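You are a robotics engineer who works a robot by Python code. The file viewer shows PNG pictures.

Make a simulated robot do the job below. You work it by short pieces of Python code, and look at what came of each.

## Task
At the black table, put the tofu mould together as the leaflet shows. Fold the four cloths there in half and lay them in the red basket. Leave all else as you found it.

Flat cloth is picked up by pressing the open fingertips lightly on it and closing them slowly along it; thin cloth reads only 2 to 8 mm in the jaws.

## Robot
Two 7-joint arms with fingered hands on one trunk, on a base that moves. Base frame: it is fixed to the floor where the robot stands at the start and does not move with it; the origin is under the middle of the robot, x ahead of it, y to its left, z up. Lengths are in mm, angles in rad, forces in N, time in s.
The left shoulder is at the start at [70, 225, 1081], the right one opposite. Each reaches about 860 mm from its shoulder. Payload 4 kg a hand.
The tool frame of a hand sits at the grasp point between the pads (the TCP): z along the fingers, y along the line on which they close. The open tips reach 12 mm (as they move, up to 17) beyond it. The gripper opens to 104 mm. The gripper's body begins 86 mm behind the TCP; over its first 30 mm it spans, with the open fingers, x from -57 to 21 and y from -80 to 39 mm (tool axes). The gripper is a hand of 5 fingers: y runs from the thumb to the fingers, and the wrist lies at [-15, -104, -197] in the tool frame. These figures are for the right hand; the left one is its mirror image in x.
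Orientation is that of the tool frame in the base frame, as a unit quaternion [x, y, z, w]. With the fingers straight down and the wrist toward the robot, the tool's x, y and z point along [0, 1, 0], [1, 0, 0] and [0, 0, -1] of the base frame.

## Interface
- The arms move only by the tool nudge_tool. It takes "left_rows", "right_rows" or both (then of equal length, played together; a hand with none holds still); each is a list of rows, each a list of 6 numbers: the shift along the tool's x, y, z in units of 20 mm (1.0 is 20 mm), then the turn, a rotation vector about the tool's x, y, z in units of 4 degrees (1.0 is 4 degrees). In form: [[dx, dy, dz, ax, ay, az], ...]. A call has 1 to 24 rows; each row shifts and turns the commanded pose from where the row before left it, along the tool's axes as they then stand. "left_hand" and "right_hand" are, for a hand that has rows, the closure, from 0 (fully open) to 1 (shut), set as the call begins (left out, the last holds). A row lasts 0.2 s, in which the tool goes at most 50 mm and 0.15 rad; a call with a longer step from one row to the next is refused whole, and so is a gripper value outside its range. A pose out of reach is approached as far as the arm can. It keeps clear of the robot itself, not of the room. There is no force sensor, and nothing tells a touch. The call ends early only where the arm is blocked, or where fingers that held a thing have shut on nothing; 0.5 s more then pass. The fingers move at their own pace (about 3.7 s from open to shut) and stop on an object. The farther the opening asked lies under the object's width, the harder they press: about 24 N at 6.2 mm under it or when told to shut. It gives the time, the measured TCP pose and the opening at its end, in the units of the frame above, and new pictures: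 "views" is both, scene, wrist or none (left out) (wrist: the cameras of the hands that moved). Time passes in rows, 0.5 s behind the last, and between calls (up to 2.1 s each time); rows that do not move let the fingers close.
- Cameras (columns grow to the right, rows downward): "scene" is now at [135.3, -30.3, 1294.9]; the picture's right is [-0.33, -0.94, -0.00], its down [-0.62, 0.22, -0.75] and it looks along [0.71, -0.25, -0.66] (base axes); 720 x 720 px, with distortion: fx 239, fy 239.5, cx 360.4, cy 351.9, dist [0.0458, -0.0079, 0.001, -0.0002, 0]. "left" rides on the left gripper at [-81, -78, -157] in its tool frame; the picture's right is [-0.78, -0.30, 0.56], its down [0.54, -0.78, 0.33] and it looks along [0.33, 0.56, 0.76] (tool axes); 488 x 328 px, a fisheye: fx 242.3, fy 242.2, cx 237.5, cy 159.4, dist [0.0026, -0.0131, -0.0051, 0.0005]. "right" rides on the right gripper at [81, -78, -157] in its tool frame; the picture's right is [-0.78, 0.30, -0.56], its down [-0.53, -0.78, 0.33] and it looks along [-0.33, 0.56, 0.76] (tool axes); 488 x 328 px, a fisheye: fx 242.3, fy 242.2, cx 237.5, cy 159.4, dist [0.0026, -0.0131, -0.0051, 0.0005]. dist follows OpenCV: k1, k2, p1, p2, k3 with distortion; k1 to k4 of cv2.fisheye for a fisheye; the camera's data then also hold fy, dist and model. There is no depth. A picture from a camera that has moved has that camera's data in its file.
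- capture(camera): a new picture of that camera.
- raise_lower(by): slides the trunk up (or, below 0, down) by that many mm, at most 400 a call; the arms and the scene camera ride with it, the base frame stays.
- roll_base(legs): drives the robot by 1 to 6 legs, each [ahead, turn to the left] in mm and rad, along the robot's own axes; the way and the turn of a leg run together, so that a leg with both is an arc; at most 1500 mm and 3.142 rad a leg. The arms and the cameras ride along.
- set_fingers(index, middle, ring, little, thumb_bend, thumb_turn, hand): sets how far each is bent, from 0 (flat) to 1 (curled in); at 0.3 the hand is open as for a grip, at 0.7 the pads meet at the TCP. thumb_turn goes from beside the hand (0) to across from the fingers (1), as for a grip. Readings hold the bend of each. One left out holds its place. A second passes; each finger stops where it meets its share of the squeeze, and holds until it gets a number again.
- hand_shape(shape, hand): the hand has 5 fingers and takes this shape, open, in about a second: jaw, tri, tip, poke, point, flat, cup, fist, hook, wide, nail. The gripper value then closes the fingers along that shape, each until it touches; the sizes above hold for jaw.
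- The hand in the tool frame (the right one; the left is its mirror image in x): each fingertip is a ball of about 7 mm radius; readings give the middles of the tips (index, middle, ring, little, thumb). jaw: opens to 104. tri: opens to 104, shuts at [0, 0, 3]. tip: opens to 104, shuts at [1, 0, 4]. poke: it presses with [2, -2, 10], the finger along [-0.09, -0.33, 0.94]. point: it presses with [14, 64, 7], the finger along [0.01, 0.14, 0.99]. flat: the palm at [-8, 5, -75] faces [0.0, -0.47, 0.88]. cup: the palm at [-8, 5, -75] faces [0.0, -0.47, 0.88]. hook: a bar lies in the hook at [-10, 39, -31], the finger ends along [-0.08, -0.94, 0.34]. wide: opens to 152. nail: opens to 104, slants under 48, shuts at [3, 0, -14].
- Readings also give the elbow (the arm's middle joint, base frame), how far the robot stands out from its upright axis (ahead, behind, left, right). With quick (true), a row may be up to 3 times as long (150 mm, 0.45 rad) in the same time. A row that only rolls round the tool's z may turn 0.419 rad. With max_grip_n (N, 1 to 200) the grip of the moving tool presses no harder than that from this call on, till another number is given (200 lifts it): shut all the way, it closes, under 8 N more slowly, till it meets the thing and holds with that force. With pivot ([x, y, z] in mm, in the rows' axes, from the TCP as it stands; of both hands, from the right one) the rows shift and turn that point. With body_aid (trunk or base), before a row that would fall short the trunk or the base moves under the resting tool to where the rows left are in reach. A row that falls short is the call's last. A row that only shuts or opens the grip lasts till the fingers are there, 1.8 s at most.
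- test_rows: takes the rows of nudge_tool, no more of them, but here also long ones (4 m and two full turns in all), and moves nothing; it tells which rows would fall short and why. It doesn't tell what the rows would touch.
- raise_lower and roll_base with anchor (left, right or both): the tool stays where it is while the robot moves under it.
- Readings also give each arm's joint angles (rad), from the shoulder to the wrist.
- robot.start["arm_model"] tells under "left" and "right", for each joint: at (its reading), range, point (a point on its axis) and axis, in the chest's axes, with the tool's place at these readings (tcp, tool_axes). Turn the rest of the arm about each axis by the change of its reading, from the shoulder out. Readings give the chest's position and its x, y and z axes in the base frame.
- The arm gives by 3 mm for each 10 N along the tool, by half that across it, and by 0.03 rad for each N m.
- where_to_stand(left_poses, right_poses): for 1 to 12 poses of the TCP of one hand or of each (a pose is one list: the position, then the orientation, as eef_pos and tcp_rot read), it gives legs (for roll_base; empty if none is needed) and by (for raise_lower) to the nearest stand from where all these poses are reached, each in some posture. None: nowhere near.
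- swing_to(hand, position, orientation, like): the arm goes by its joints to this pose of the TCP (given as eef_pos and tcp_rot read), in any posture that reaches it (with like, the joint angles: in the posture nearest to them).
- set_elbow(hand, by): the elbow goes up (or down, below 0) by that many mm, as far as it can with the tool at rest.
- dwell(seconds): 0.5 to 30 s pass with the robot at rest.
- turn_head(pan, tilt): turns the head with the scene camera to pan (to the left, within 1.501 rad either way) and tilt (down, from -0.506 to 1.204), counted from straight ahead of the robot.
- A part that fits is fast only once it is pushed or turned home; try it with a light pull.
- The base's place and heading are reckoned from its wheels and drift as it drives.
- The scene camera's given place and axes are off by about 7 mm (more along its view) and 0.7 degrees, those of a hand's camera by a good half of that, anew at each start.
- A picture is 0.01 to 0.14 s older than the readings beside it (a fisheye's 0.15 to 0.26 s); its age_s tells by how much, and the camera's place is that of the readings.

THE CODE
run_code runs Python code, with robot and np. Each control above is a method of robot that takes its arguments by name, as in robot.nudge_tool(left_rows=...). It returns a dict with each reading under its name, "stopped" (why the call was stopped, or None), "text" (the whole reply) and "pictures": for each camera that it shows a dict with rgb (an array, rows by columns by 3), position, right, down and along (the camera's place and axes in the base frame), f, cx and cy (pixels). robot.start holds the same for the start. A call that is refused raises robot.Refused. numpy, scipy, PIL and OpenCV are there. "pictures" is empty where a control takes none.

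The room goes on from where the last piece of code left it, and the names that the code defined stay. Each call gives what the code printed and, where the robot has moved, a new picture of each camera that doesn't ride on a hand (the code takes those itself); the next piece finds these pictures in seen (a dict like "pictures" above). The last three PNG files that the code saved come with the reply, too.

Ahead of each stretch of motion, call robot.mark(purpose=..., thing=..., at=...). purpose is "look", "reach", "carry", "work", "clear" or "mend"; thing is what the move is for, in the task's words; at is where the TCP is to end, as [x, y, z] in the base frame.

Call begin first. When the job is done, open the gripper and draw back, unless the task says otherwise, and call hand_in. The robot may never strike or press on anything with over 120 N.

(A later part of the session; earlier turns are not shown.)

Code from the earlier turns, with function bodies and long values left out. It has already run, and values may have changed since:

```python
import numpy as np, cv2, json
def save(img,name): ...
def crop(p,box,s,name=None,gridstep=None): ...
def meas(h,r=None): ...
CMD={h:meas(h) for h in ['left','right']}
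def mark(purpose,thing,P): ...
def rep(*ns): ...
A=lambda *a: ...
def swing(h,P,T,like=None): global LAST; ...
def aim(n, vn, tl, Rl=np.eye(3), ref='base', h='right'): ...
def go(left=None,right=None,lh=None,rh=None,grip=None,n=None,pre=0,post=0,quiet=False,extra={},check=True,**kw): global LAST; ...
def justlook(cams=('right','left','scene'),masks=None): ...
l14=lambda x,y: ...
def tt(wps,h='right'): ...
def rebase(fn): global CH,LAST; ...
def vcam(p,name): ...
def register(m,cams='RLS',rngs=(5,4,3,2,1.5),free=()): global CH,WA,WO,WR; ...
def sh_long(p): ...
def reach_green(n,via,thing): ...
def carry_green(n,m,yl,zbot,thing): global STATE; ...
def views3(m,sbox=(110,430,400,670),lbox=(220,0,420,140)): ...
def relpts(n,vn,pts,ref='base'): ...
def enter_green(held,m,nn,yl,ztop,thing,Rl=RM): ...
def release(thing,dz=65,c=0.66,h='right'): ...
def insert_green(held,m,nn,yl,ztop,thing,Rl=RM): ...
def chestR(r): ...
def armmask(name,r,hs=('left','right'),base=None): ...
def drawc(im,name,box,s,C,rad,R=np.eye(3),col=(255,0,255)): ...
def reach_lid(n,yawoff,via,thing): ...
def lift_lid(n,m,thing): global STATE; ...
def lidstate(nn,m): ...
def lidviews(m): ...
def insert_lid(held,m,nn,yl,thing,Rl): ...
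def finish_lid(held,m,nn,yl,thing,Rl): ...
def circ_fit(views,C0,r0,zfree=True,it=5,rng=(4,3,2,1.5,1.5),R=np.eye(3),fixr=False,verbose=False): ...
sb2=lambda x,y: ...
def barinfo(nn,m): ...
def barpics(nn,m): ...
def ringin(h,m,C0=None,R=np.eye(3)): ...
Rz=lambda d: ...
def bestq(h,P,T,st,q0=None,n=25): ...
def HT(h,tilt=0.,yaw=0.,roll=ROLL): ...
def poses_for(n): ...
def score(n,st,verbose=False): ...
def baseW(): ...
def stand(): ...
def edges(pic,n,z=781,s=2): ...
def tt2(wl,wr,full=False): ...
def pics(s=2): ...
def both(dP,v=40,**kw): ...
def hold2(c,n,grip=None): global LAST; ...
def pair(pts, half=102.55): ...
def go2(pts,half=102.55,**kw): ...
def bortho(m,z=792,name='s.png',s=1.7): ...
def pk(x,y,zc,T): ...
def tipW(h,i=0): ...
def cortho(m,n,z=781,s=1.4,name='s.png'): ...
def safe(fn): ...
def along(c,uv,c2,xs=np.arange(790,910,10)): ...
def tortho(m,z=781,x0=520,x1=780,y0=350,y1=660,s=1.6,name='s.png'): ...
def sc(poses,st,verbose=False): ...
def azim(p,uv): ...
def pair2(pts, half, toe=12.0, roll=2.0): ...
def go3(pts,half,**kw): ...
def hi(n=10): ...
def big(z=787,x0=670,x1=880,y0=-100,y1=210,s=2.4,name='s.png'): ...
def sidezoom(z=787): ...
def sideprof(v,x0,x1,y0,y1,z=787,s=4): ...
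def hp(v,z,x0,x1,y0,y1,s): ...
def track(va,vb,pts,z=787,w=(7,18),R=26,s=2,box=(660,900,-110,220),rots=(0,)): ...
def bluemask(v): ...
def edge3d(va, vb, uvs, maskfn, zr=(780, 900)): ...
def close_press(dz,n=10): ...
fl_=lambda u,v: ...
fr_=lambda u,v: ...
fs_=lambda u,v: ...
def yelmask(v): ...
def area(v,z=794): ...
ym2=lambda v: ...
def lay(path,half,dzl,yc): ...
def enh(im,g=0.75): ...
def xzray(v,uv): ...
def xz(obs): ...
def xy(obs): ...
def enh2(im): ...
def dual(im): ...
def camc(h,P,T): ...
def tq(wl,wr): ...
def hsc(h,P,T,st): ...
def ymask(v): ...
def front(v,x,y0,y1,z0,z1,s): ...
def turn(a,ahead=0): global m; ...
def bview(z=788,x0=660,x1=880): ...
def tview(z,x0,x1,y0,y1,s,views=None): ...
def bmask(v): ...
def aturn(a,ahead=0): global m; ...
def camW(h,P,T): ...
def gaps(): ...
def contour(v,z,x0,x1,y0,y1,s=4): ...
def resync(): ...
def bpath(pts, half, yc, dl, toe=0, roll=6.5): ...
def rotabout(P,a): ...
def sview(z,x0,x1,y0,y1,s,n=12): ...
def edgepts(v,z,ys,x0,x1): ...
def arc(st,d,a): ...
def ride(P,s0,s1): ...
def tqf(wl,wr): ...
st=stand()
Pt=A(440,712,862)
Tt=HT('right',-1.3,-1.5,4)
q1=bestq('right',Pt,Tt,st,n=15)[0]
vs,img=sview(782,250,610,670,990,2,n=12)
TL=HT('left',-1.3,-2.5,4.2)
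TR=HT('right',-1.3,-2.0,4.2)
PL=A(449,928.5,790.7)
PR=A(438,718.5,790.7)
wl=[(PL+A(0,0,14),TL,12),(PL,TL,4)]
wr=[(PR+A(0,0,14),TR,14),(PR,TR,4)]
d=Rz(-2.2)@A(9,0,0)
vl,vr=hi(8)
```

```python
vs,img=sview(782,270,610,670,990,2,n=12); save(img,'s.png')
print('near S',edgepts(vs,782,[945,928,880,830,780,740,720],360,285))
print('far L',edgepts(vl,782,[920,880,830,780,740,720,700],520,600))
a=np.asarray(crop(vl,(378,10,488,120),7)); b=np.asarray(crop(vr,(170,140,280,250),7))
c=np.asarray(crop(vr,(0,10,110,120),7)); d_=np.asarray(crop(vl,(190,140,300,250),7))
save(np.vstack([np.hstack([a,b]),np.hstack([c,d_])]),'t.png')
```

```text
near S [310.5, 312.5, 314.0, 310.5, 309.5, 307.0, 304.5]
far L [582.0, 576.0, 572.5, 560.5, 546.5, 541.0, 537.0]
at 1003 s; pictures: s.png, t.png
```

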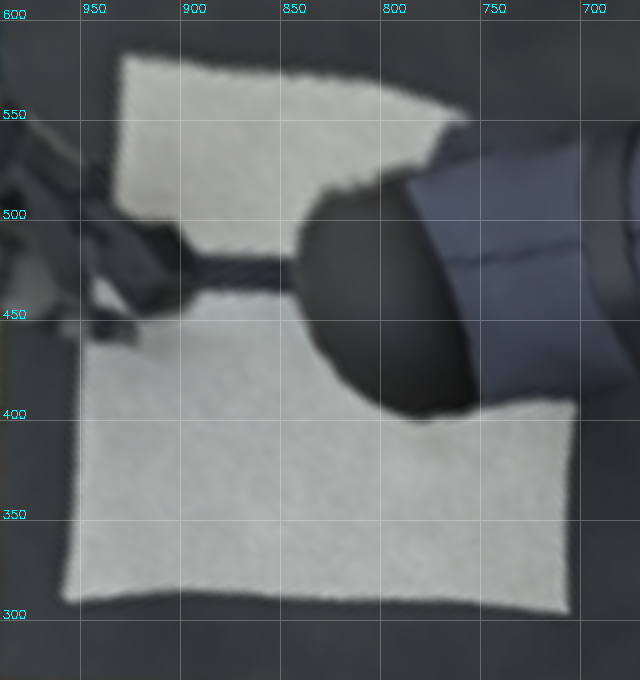

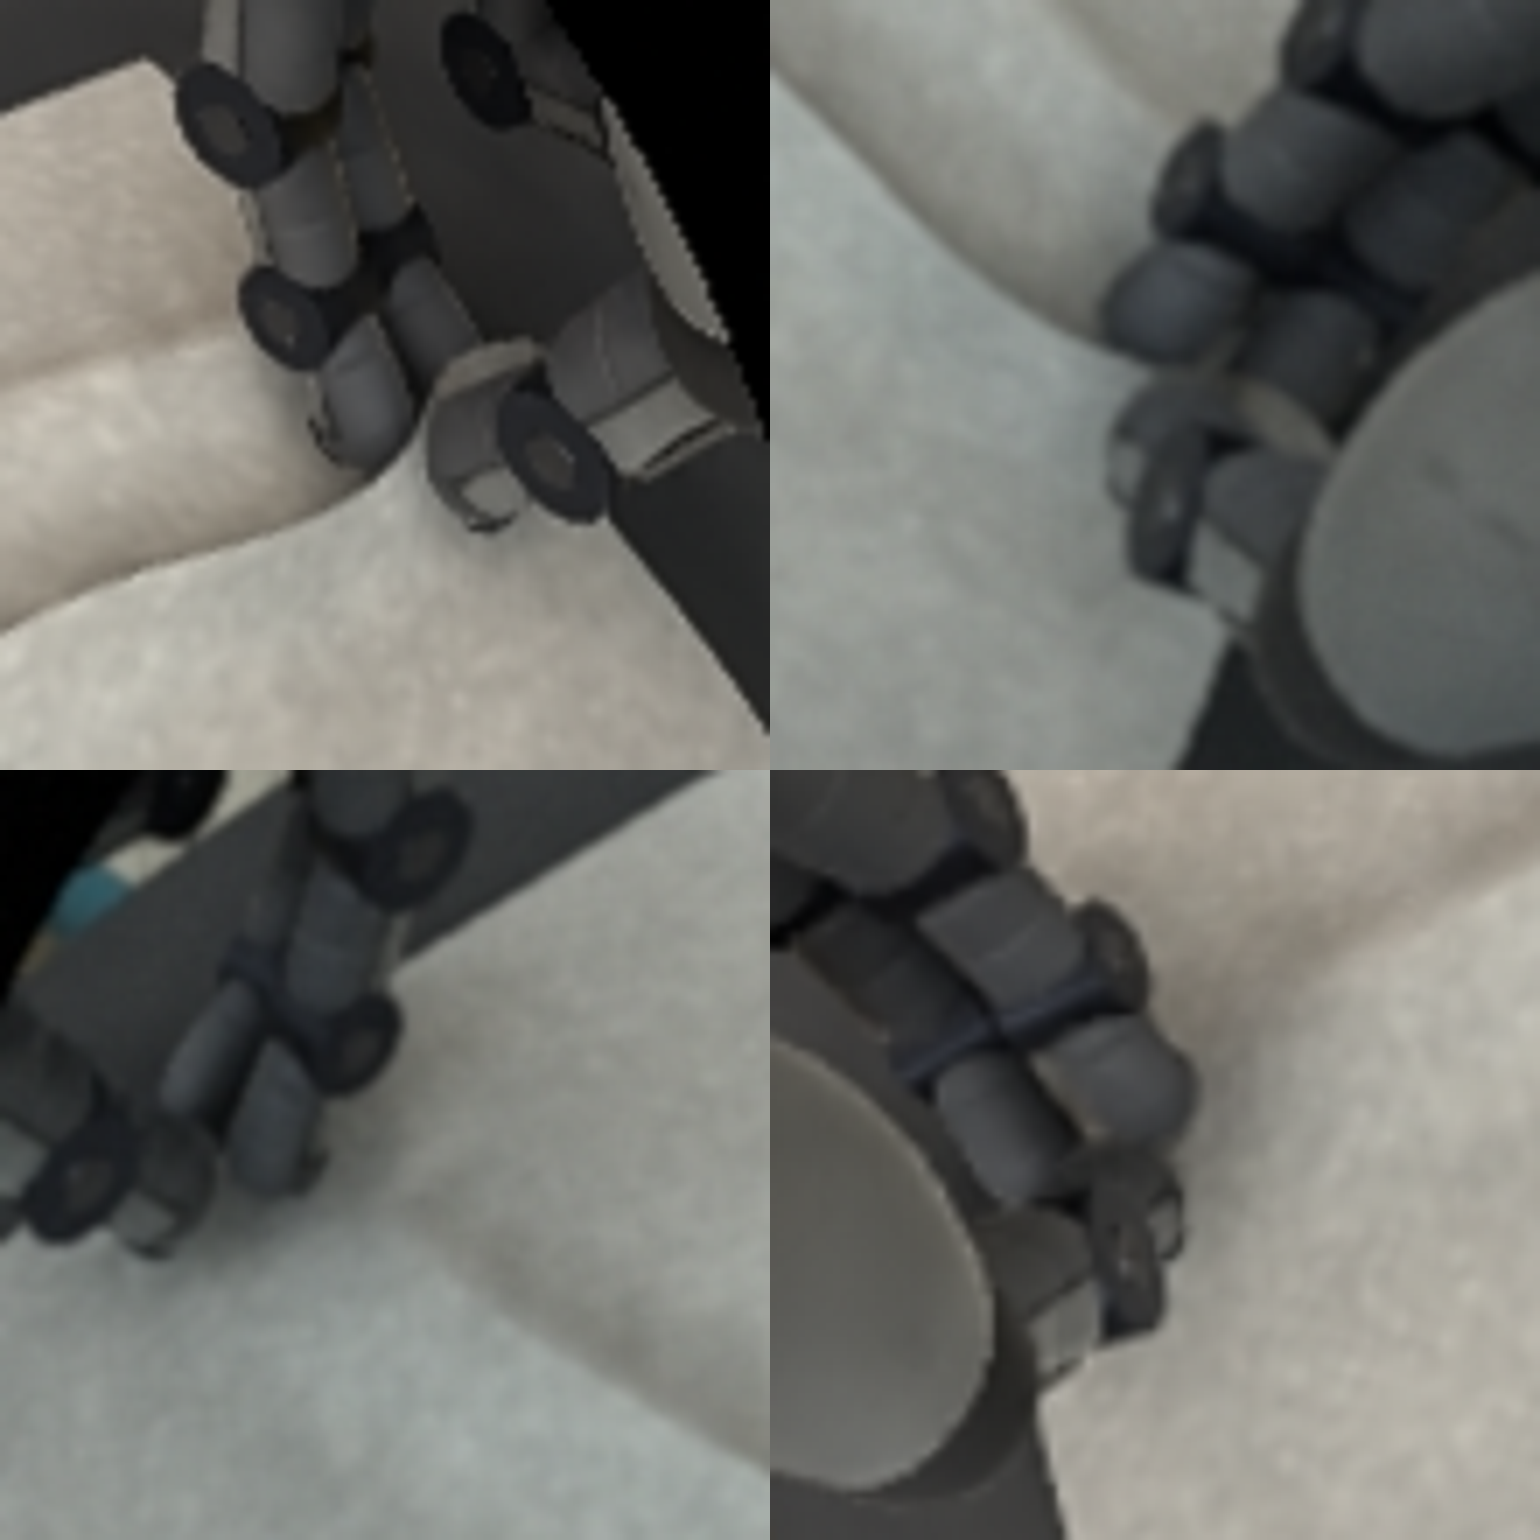

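```python
PR=CMD['right'][0].copy(); PL=CMD['left'][0].copy()
mark('mend','white cloth',PR+A(0,0,14))
go(right=[(PR+A(6,0,0),TR,2)],left=[(PL+A(0,0,4),TL,3),(PL+A(-3,0,10),TL,3)],rh=0.62,n=6,ease=False,quiet=True)
go(right=[(PR+A(4,0,8),TR,5),(PR+A(-4,0,16),TR,5)],left=[(PL+A(-8,0,16),TL,5)],lh=0.57,rh=0.57,n=4,post=1)
gaps()
m=pics(); vl,vr=hi(8)
tview(782,270,610,670,990,2)
vs,img=sview(782,270,610,670,990,2,n=12); save(img,'t.png')
print('near S',edgepts(vs,782,[945,928,880,830,780,740,720],360,275))
print('far L',edgepts(vl,782,[920,880,830,780,740,720],520,610))
```

```text
t 1006.8 stopped None
left P [450.1 928.2 806.1] err [ 0.1  0.  -0.6] rot err(deg,W) [0.05, 0.11, -0.07] open 42.9 q [0.97, 0.81, -1.3, 1.21, 1.33, -0.6, -0.01] elbow [  48.  962. 1100.]
right P [443.3 718.4 806.8] err [0.3 0.2 0.1] rot err(deg,W) [-0.22, -0.12, 0.06] open 45.8 q [1.04, -0.08, -1.58, 1.15, 0.38, -1.42, 1.78] elbow [ 324.  390. 1064.]
left gap idx 58.8 mid 58.8 open 42.9 [[-8.5, 29.6, 3.6], [8.8, 29.6, 4.4], [0.5, -29.2, 3.2]]
right gap idx 60.3 mid 60.7 open 45.8 [[8.8, 29.6, 3.8], [-9.0, 30.0, 4.3], [-0.2, -30.7, 3.1]]
near S [311.0, 312.5, 314.0, 309.5, 307.5, 302.0, 298.5]
far L [580.5, 575.0, 572.0, 561.5, 551.0, 548.5]
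at 1007 s; pictures: scene, r.png, s.png, t.png
```

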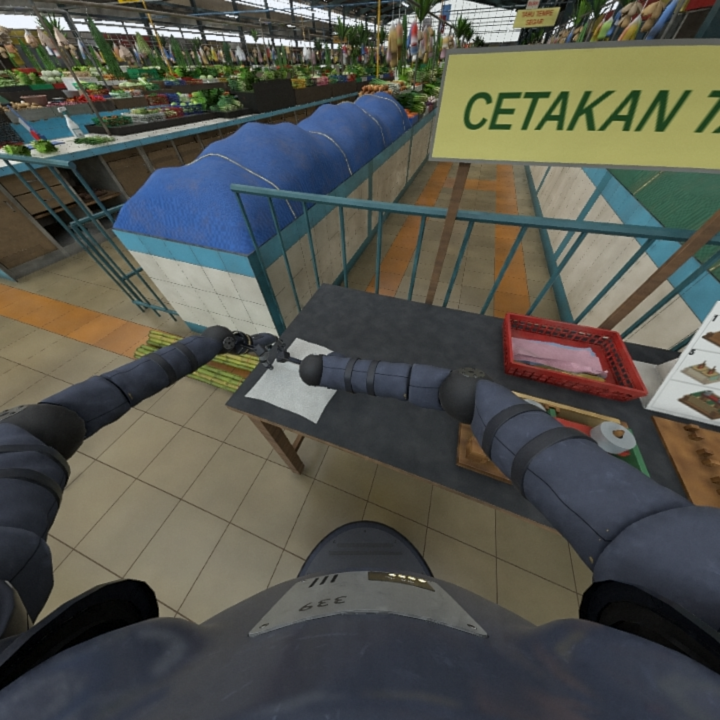

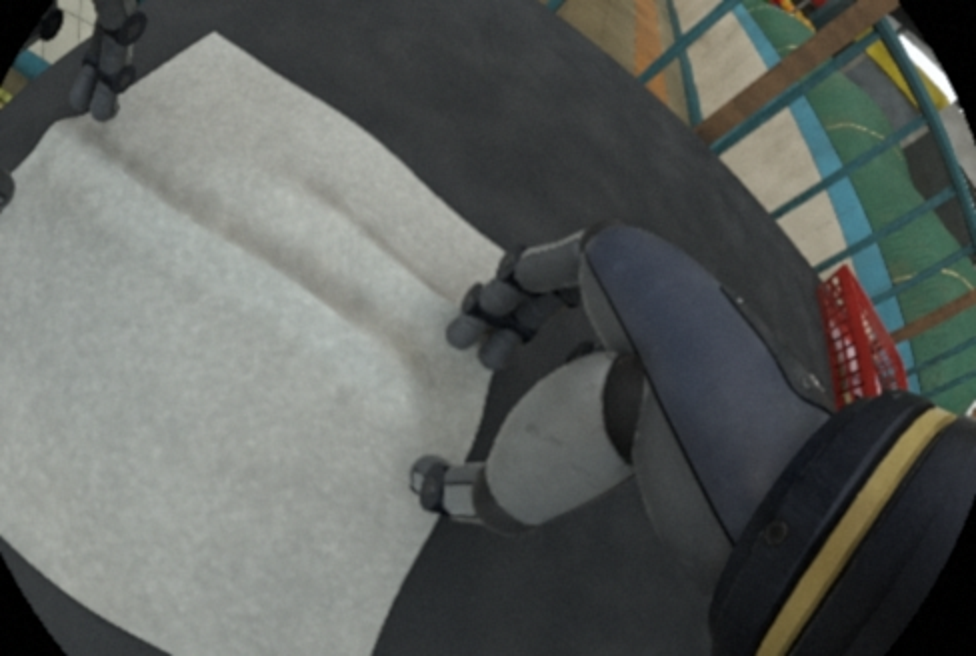

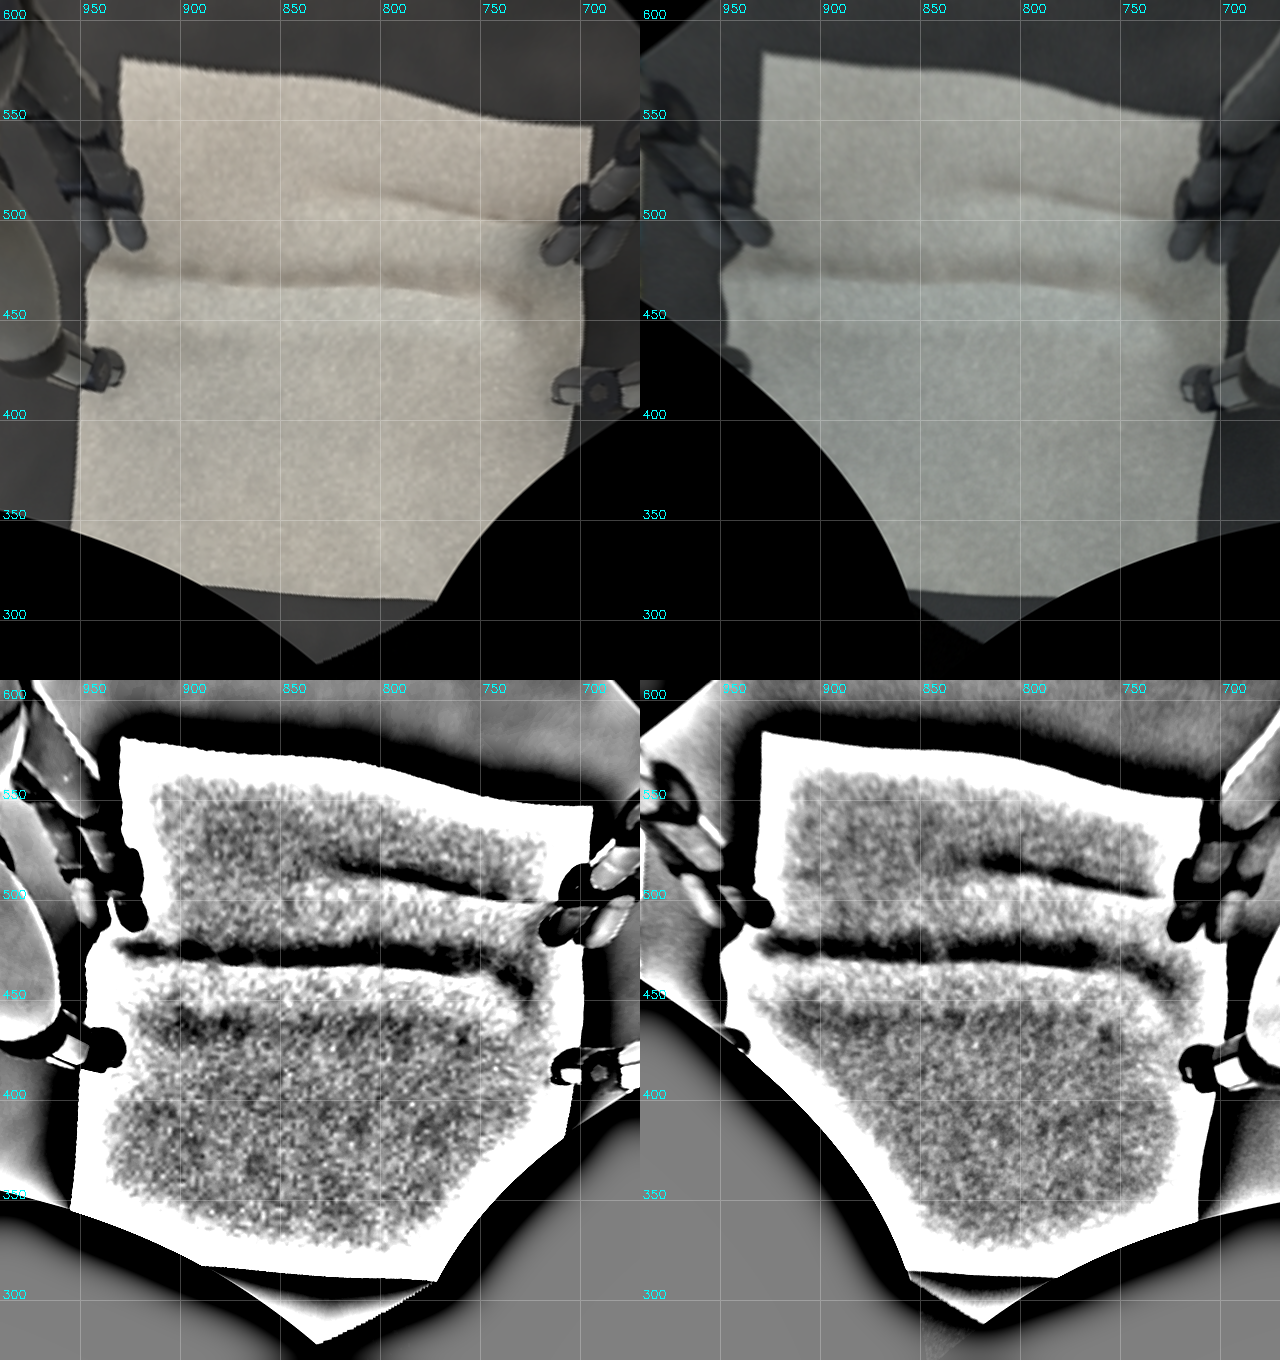

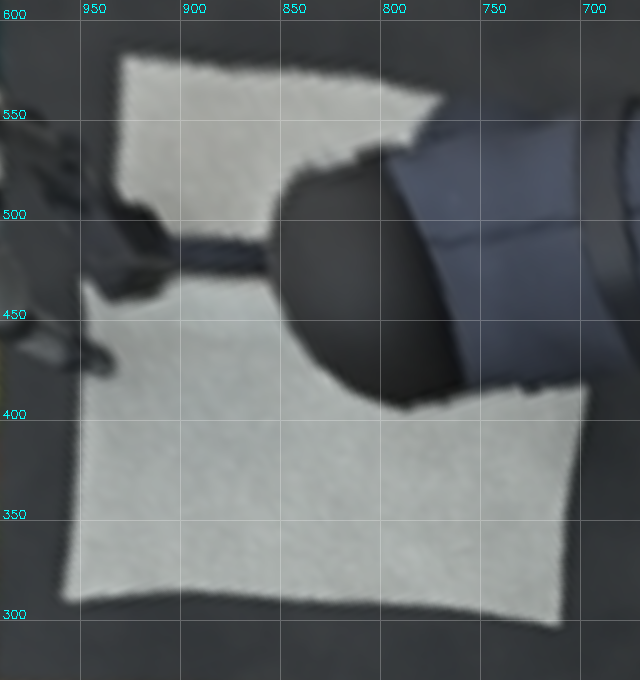

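```python
TR=HT('right',-1.3,-1.0,4.2); PR=A(436.5,719,790.7)
mark('reach','white cloth',PR)
go(right=[(PR+A(0,0,8),TR,5),(PR,TR,4)],rh=0.61,post=1,quiet=True)
print([tipW('right',i).round(1) for i in (0,1,4)])
mark('work','white cloth',PR+A(6,0,0))
go(right=[(PR+A(6,0,0),TR,3)],rh=0.85,n=5,ease=False)
gaps()
print([tipW('right',i).round(1) for i in (0,1,4)])
m=pics(); vl,vr=hi(8)
tview(782,270,610,670,990,2)
vs,img=sview(782,270,610,670,990,2,n=12)
print('near S',edgepts(vs,782,[945,928,880,830,780,740,720],360,275))
print('far L',edgepts(vl,782,[920,880,830,780,740,720],510,610))
a=np.asarray(crop(vl,(378,10,488,120),7)); b=np.asarray(crop(vr,(170,140,280,250),7))
save(np.hstack([a,b]),'t.png')
```

```text
[array([463.9, 726.5, 790.1]), array([463.3, 710.5, 788. ]), array([408.7, 720.5, 788.2])]
t 1009.9 stopped stopped in row 5 (right hand): the held thing left the tool; the commanded pose is now the measured one
right P [442.1 719.4 792.1] err [-0.4  0.4  1.4] rot err(deg,W) [0.14, 0.11, -0.1] open 12.8 q [1.01, -0.08, -1.59, 1.12, 0.36, -1.37, 1.77] elbow [ 320.  389. 1058.]
Traceback (most recent call last):
  File "code421", line 6, in <module>
    go(right=[(PR+A(6,0,0),TR,3)],rh=0.85,n=5,ease=False)
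    ~~^^^^^^^^^^^^^^^^^^^^^^^^^^^^^^^^^^^^^^^^^^^^^^^^^^^
  File "code33", line 24, in go
    raise RuntimeError('ended early: '+str(r['stopped'])+'\n'+r['text'])
RuntimeError: ended early: stopped in row 5 (right hand): the held thing left the tool; the commanded pose is now the measured one
time_s: 1009.9
left_eef_pos: [529.0, 180.1, 806.2]
left_tcp_rot: [0.612, 0.79, -0.014, 0.035]
left_opening: 42.9
left_shape: tri
left_bend: [0.52, 0.53, 0.95, 0.96, 0.54, 1.0]
left_fingertips: [[-8.5, 29.6, 3.6], [8.8, 29.6, 4.4], [25.8, -8.6, -55.1], [36.2, -8.4, -61.9], [0.5, -29.2, 3.2]]
left_joint angles: [0.97, 0.813, -1.302, 1.208, 1.332, -0.595, -0.007]
left_elbow: [135.0, 95.0, 1100.0]
right_eef_pos: [582.8, -21.6, 792.1]
right_tcp_rot: [0.601, 0.798, 0.031, -0.024]
right_opening: 12.8
right_shape: tri
right_bend: [0.64, 0.66, 0.95, 0.96, 0.65, 1.0]
right_fingertips: [[8.9, 15.7, 4.5], [-9.1, 13.0, 4.5], [-24.8, -7.3, -55.7], [-36.3, -7.9, -61.8], [-0.5, -14.3, 2.4]]
right_joint angles: [1.012, -0.082, -1.587, 1.122, 0.361, -1.372, 1.772]
right_elbow: [563.0, -373.0, 1058.0]
right joints allow a turn about the tool's z of: [0.524, -1.222]
trunk travel left (down, up): [-726.0, 214.0]
robot x, y, heading: [178.6, -431.3, 0.62]
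stands out: [710.0, 270.0, 520.0, 310.0]
chest position: [176.9, -430.1, 1231.3]
chest axes: [[0.8136, 0.5814, 0.0001], [-0.5814, 0.8136, -0.0002], [-0.0002, 0.0001, 1.0]]
head pan, tilt: [0.002, 0.85]
stopped in row 5 (right hand): the held thing left the tool; the commanded pose is now the measured one
at 1010 s; pictures: scene
```

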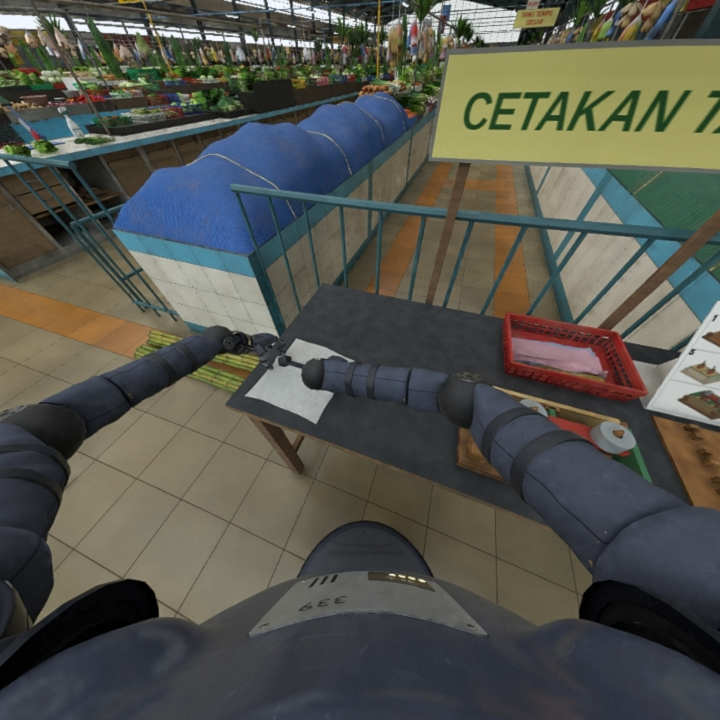

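```python
gaps()
print([tipW('right',i).round(1) for i in (0,1,4)])
m=pics(); vl,vr=hi(8)
tview(782,270,610,670,990,2)
vs,img=sview(782,270,610,670,990,2,n=12)
print('near S',edgepts(vs,782,[945,928,880,830,780,740,720],360,275))
print('far L',edgepts(vl,782,[920,880,830,780,740,720],510,610))
a=np.asarray(crop(vl,(378,10,488,120),7)); b=np.asarray(crop(vr,(170,140,280,250),7))
save(np.hstack([a,b]),'t.png')
```

```text
left gap idx 58.8 mid 58.8 open 42.9 [[-8.5, 29.6, 3.6], [8.8, 29.6, 4.4], [0.5, -29.2, 3.2]]
right gap idx 30.0 mid 27.3 open 12.8 [[8.9, 15.7, 4.5], [-9.1, 13.0, 4.5], [-0.5, -14.3, 2.4]]
[array([458. , 728.3, 788.6]), array([455. , 710.4, 787.2]), array([427.8, 719.4, 789.4])]
near S [311.5, 313.0, 313.5, 309.0, 306.0, 300.5, 297.0]
far L [510.0, 573.0, 572.0, 563.5, 552.5, 548.5]
at 1010 s; pictures: r.png, s.png, t.png
```

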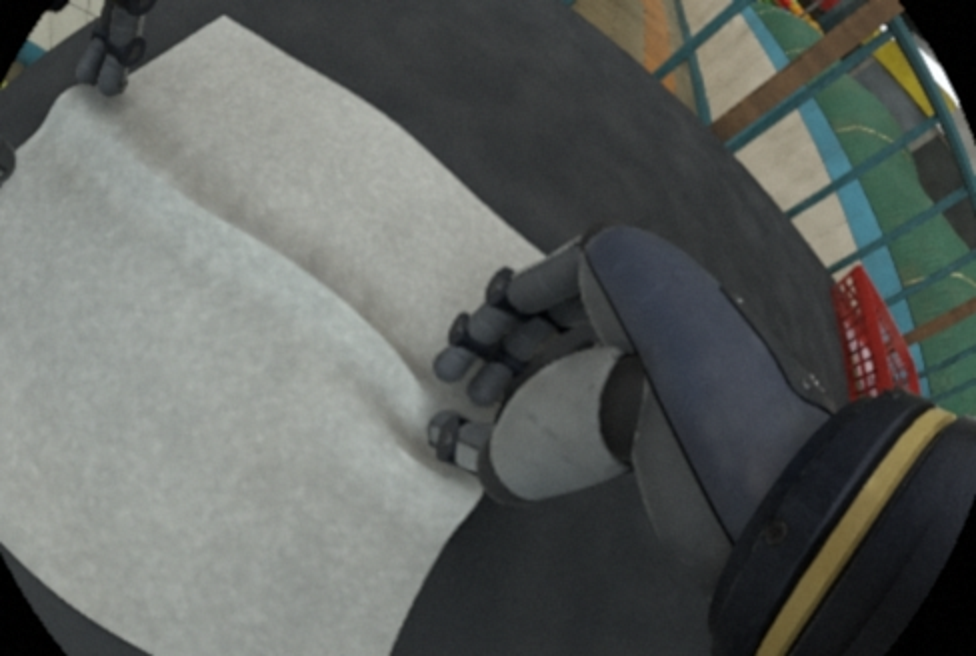

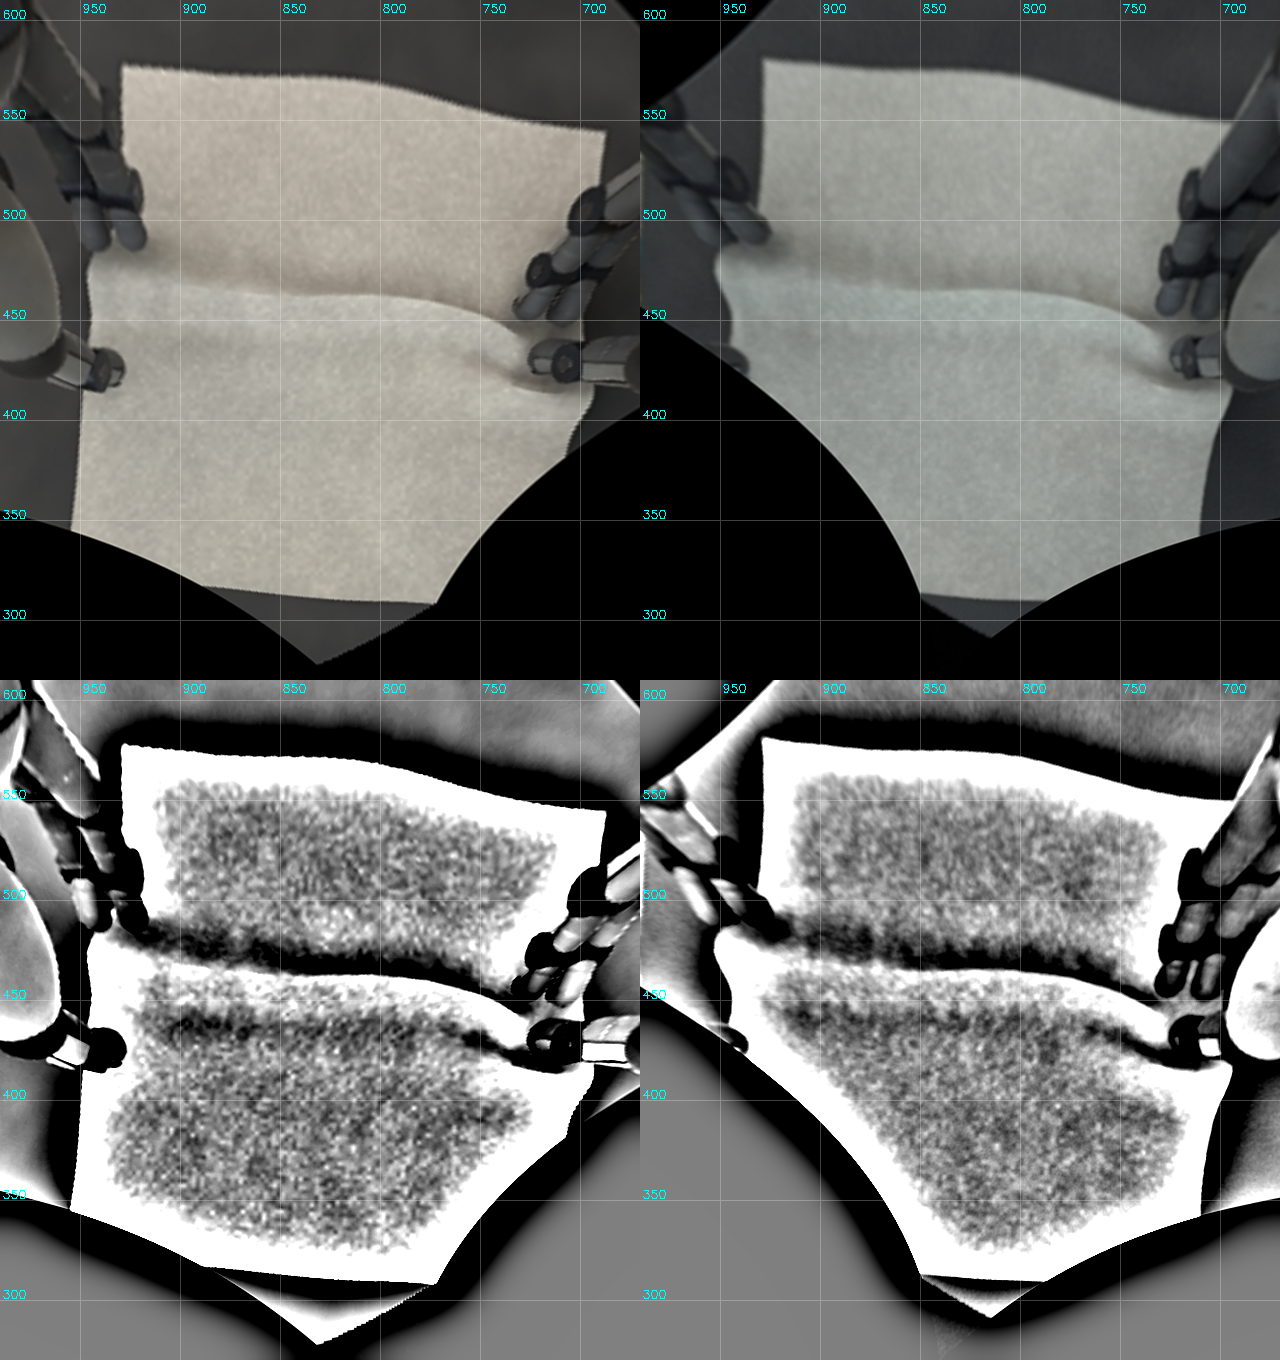

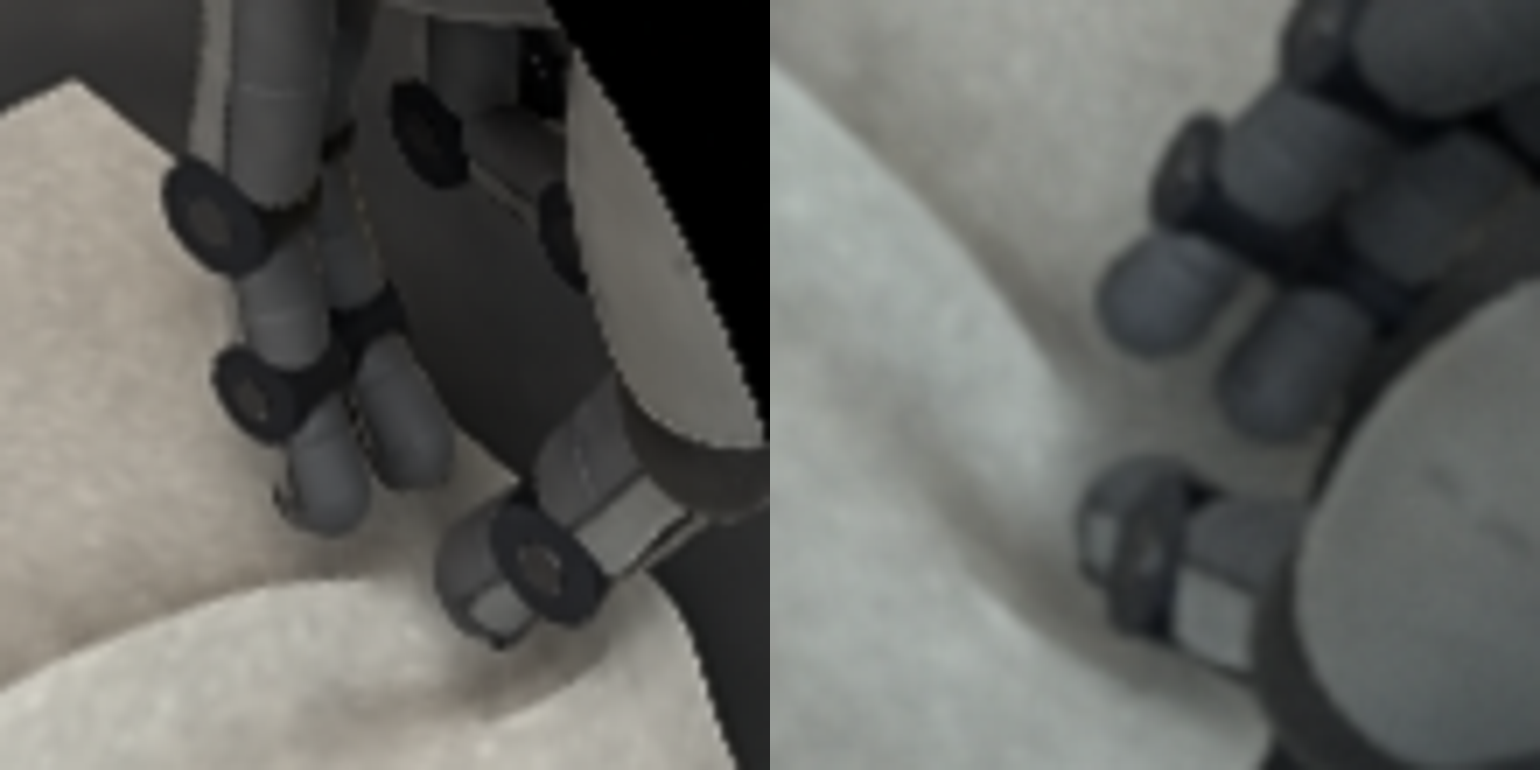

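```python
resync()
TL=HT('left',-1.3,-4,5.0); PL=A(461,917.5,790.9)
PRu=A(440,712,822); TR=HT('right',-1.3,0,5.0)
print(np.linalg.norm(camW('left',PL,TL)-camW('right',PRu,TR)))
mark('reach','white cloth',PL)
go(left=[(A(459,919,809),TL,6),(PL+A(0,0,9),TL,5),(PL,TL,4)],right=[(A(442,718,804),TR,6),(PRu,TR,6)],lh=0.605,post=1,quiet=True)
print([tipW('left',i).round(1) for i in (0,1,4)],(meas('left')[0]-PL).round(1))
mark('work','white cloth',PL+A(3,0,0))
safe(lambda: go(left=[(PL+A(3,0,0),TL,3)],right=[(PRu,TR,3)],lh=1.0,rh=0.57,n=7,post=3,ease=False))
gaps()
print([tipW('left',i).round(1) for i in (0,1,4)])
m=pics(); vl,vr=hi(8)
tview(782,270,610,670,990,2)
a=np.asarray(crop(vr,(0,10,110,120),7)); b=np.asarray(crop(vl,(190,140,300,250),7))
save(np.hstack([a,b]),'t.png')
```

```text
84.98534207394486
[array([488.8, 907.3, 790.1]), array([490.7, 924.2, 788.4]), array([432.2, 919.4, 788.3])] [0.7 0.4 1.9]
t 1016.1 stopped None
left P [463.9 917.3 792.1] err [-0.1 -0.2  1.2] rot err(deg,W) [0.04, -0.01, -0.03] open 0.0 q [0.96, 0.74, -1.28, 1.11, 1.39, -0.59, -0.11] elbow [  65.  949. 1089.]
right P [439.9 711.7 821.9] err [-0.1 -0.3 -0.1] rot err(deg,W) [0.01, -0.27, -0.14] open 42.9 q [1.04, -0.02, -1.56, 1.26, 0.37, -1.44, 1.76] elbow [ 333.  374. 1065.]
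left gap idx 13.9 mid 12.6 open 0.0 [[-2.8, -0.8, 2.6], [7.7, -2.1, 1.8], [0.3, -14.7, 2.1]]
right gap idx 59.9 mid 58.8 open 42.9 [[9.2, 30.4, 4.2], [-8.1, 29.3, 3.7], [-0.5, -29.5, 2.5]]
[array([462.9, 914.4, 789.7]), array([462.4, 925. , 789.6]), array([449.3, 918.5, 789.6])]
at 1016 s; pictures: scene, r.png, s.png, t.png
```

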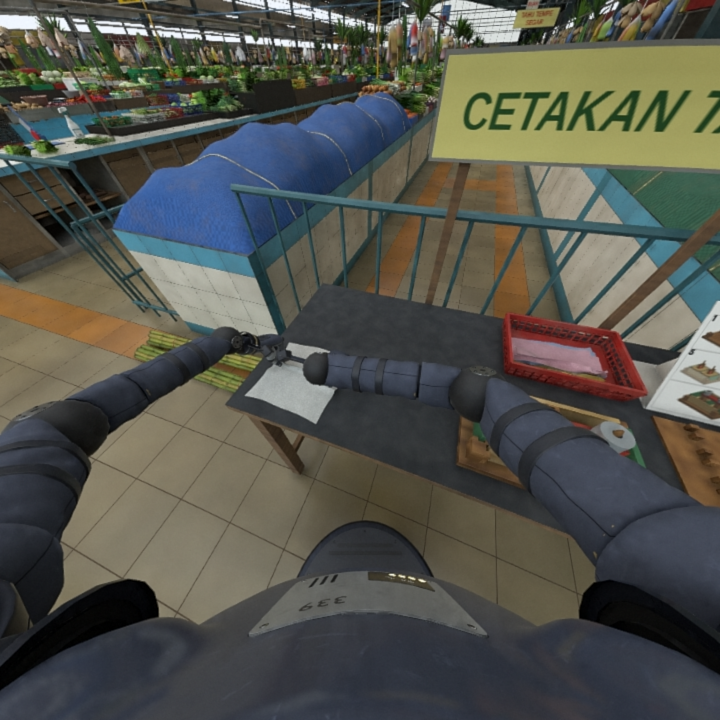

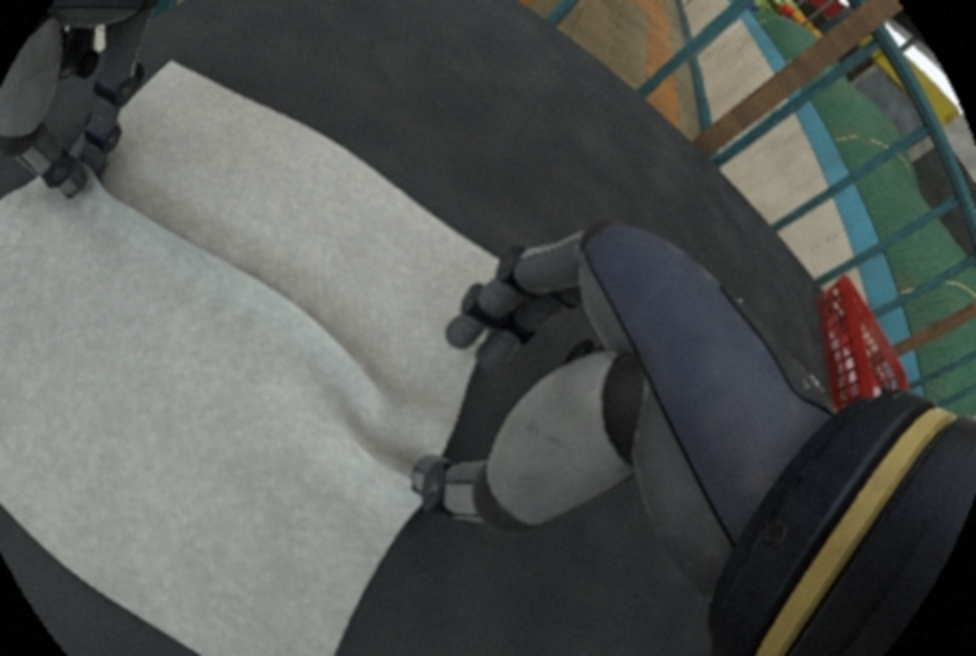

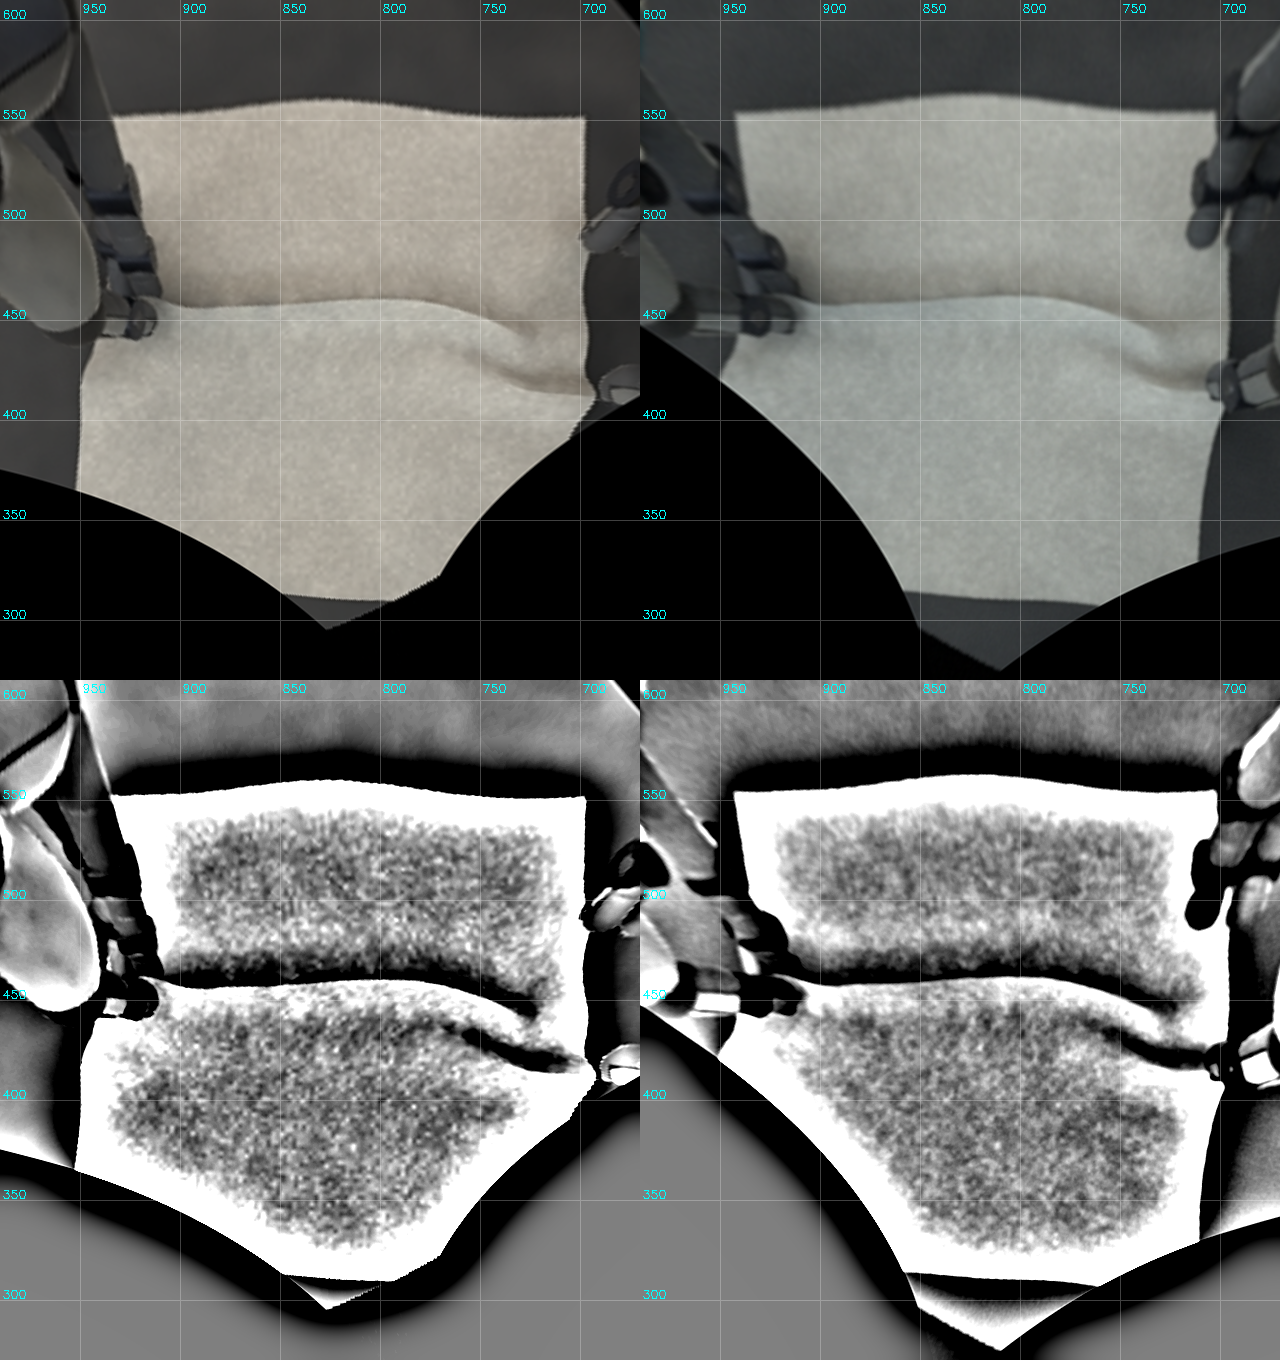

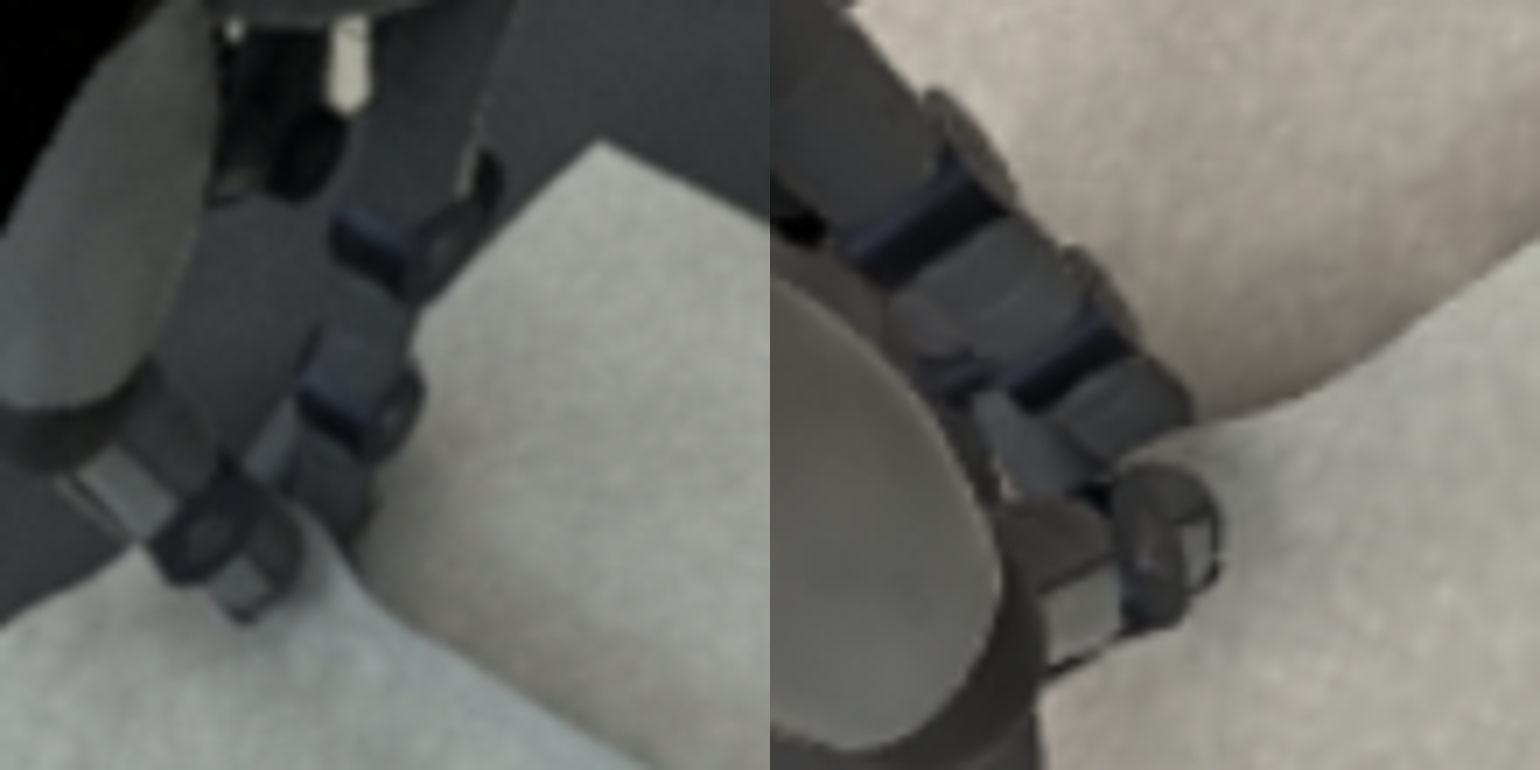

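```python
PL2=A(461,922,828); TL=HT('left',-1.3,-3,6.5)
mark('work','white cloth',PL2)
go(left=[(PL2,TL,8)],post=1)
gaps()
m=pics(); vl,vr=hi(8)
tview(782,270,610,670,990,2)
vs,img=sview(782,270,610,670,990,2,n=12); save(img,'t.png')
print('near S',edgepts(vs,782,[928,880,830,780,740,725],375,275))
print('far L',edgepts(vl,782,[880,830,780,740,720],500,610))
```

```text
t 1017.8 stopped None
left P [461.3 922.2 827.9] err [ 0.3  0.2 -0.1] rot err(deg,W) [-0.04, -0.01, 0.06] open 0.0 q [0.99, 0.8, -1.26, 1.2, 1.4, -0.65, -0.05] elbow [  55.  961. 1103.]
left gap idx 13.9 mid 12.6 open 0.0 [[-2.8, -0.8, 2.6], [7.7, -2.1, 1.8], [0.3, -14.7, 2.1]]
right gap idx 59.9 mid 58.8 open 42.9 [[9.2, 30.4, 4.2], [-8.1, 29.3, 3.7], [-0.5, -29.5, 2.5]]
near S [317.0, 314.5, 310.0, 307.5, 301.0, 298.0]
far L [552.0, 558.0, 553.5, 550.5, 551.0]
at 1018 s; pictures: scene, r.png, s.png, t.png
```

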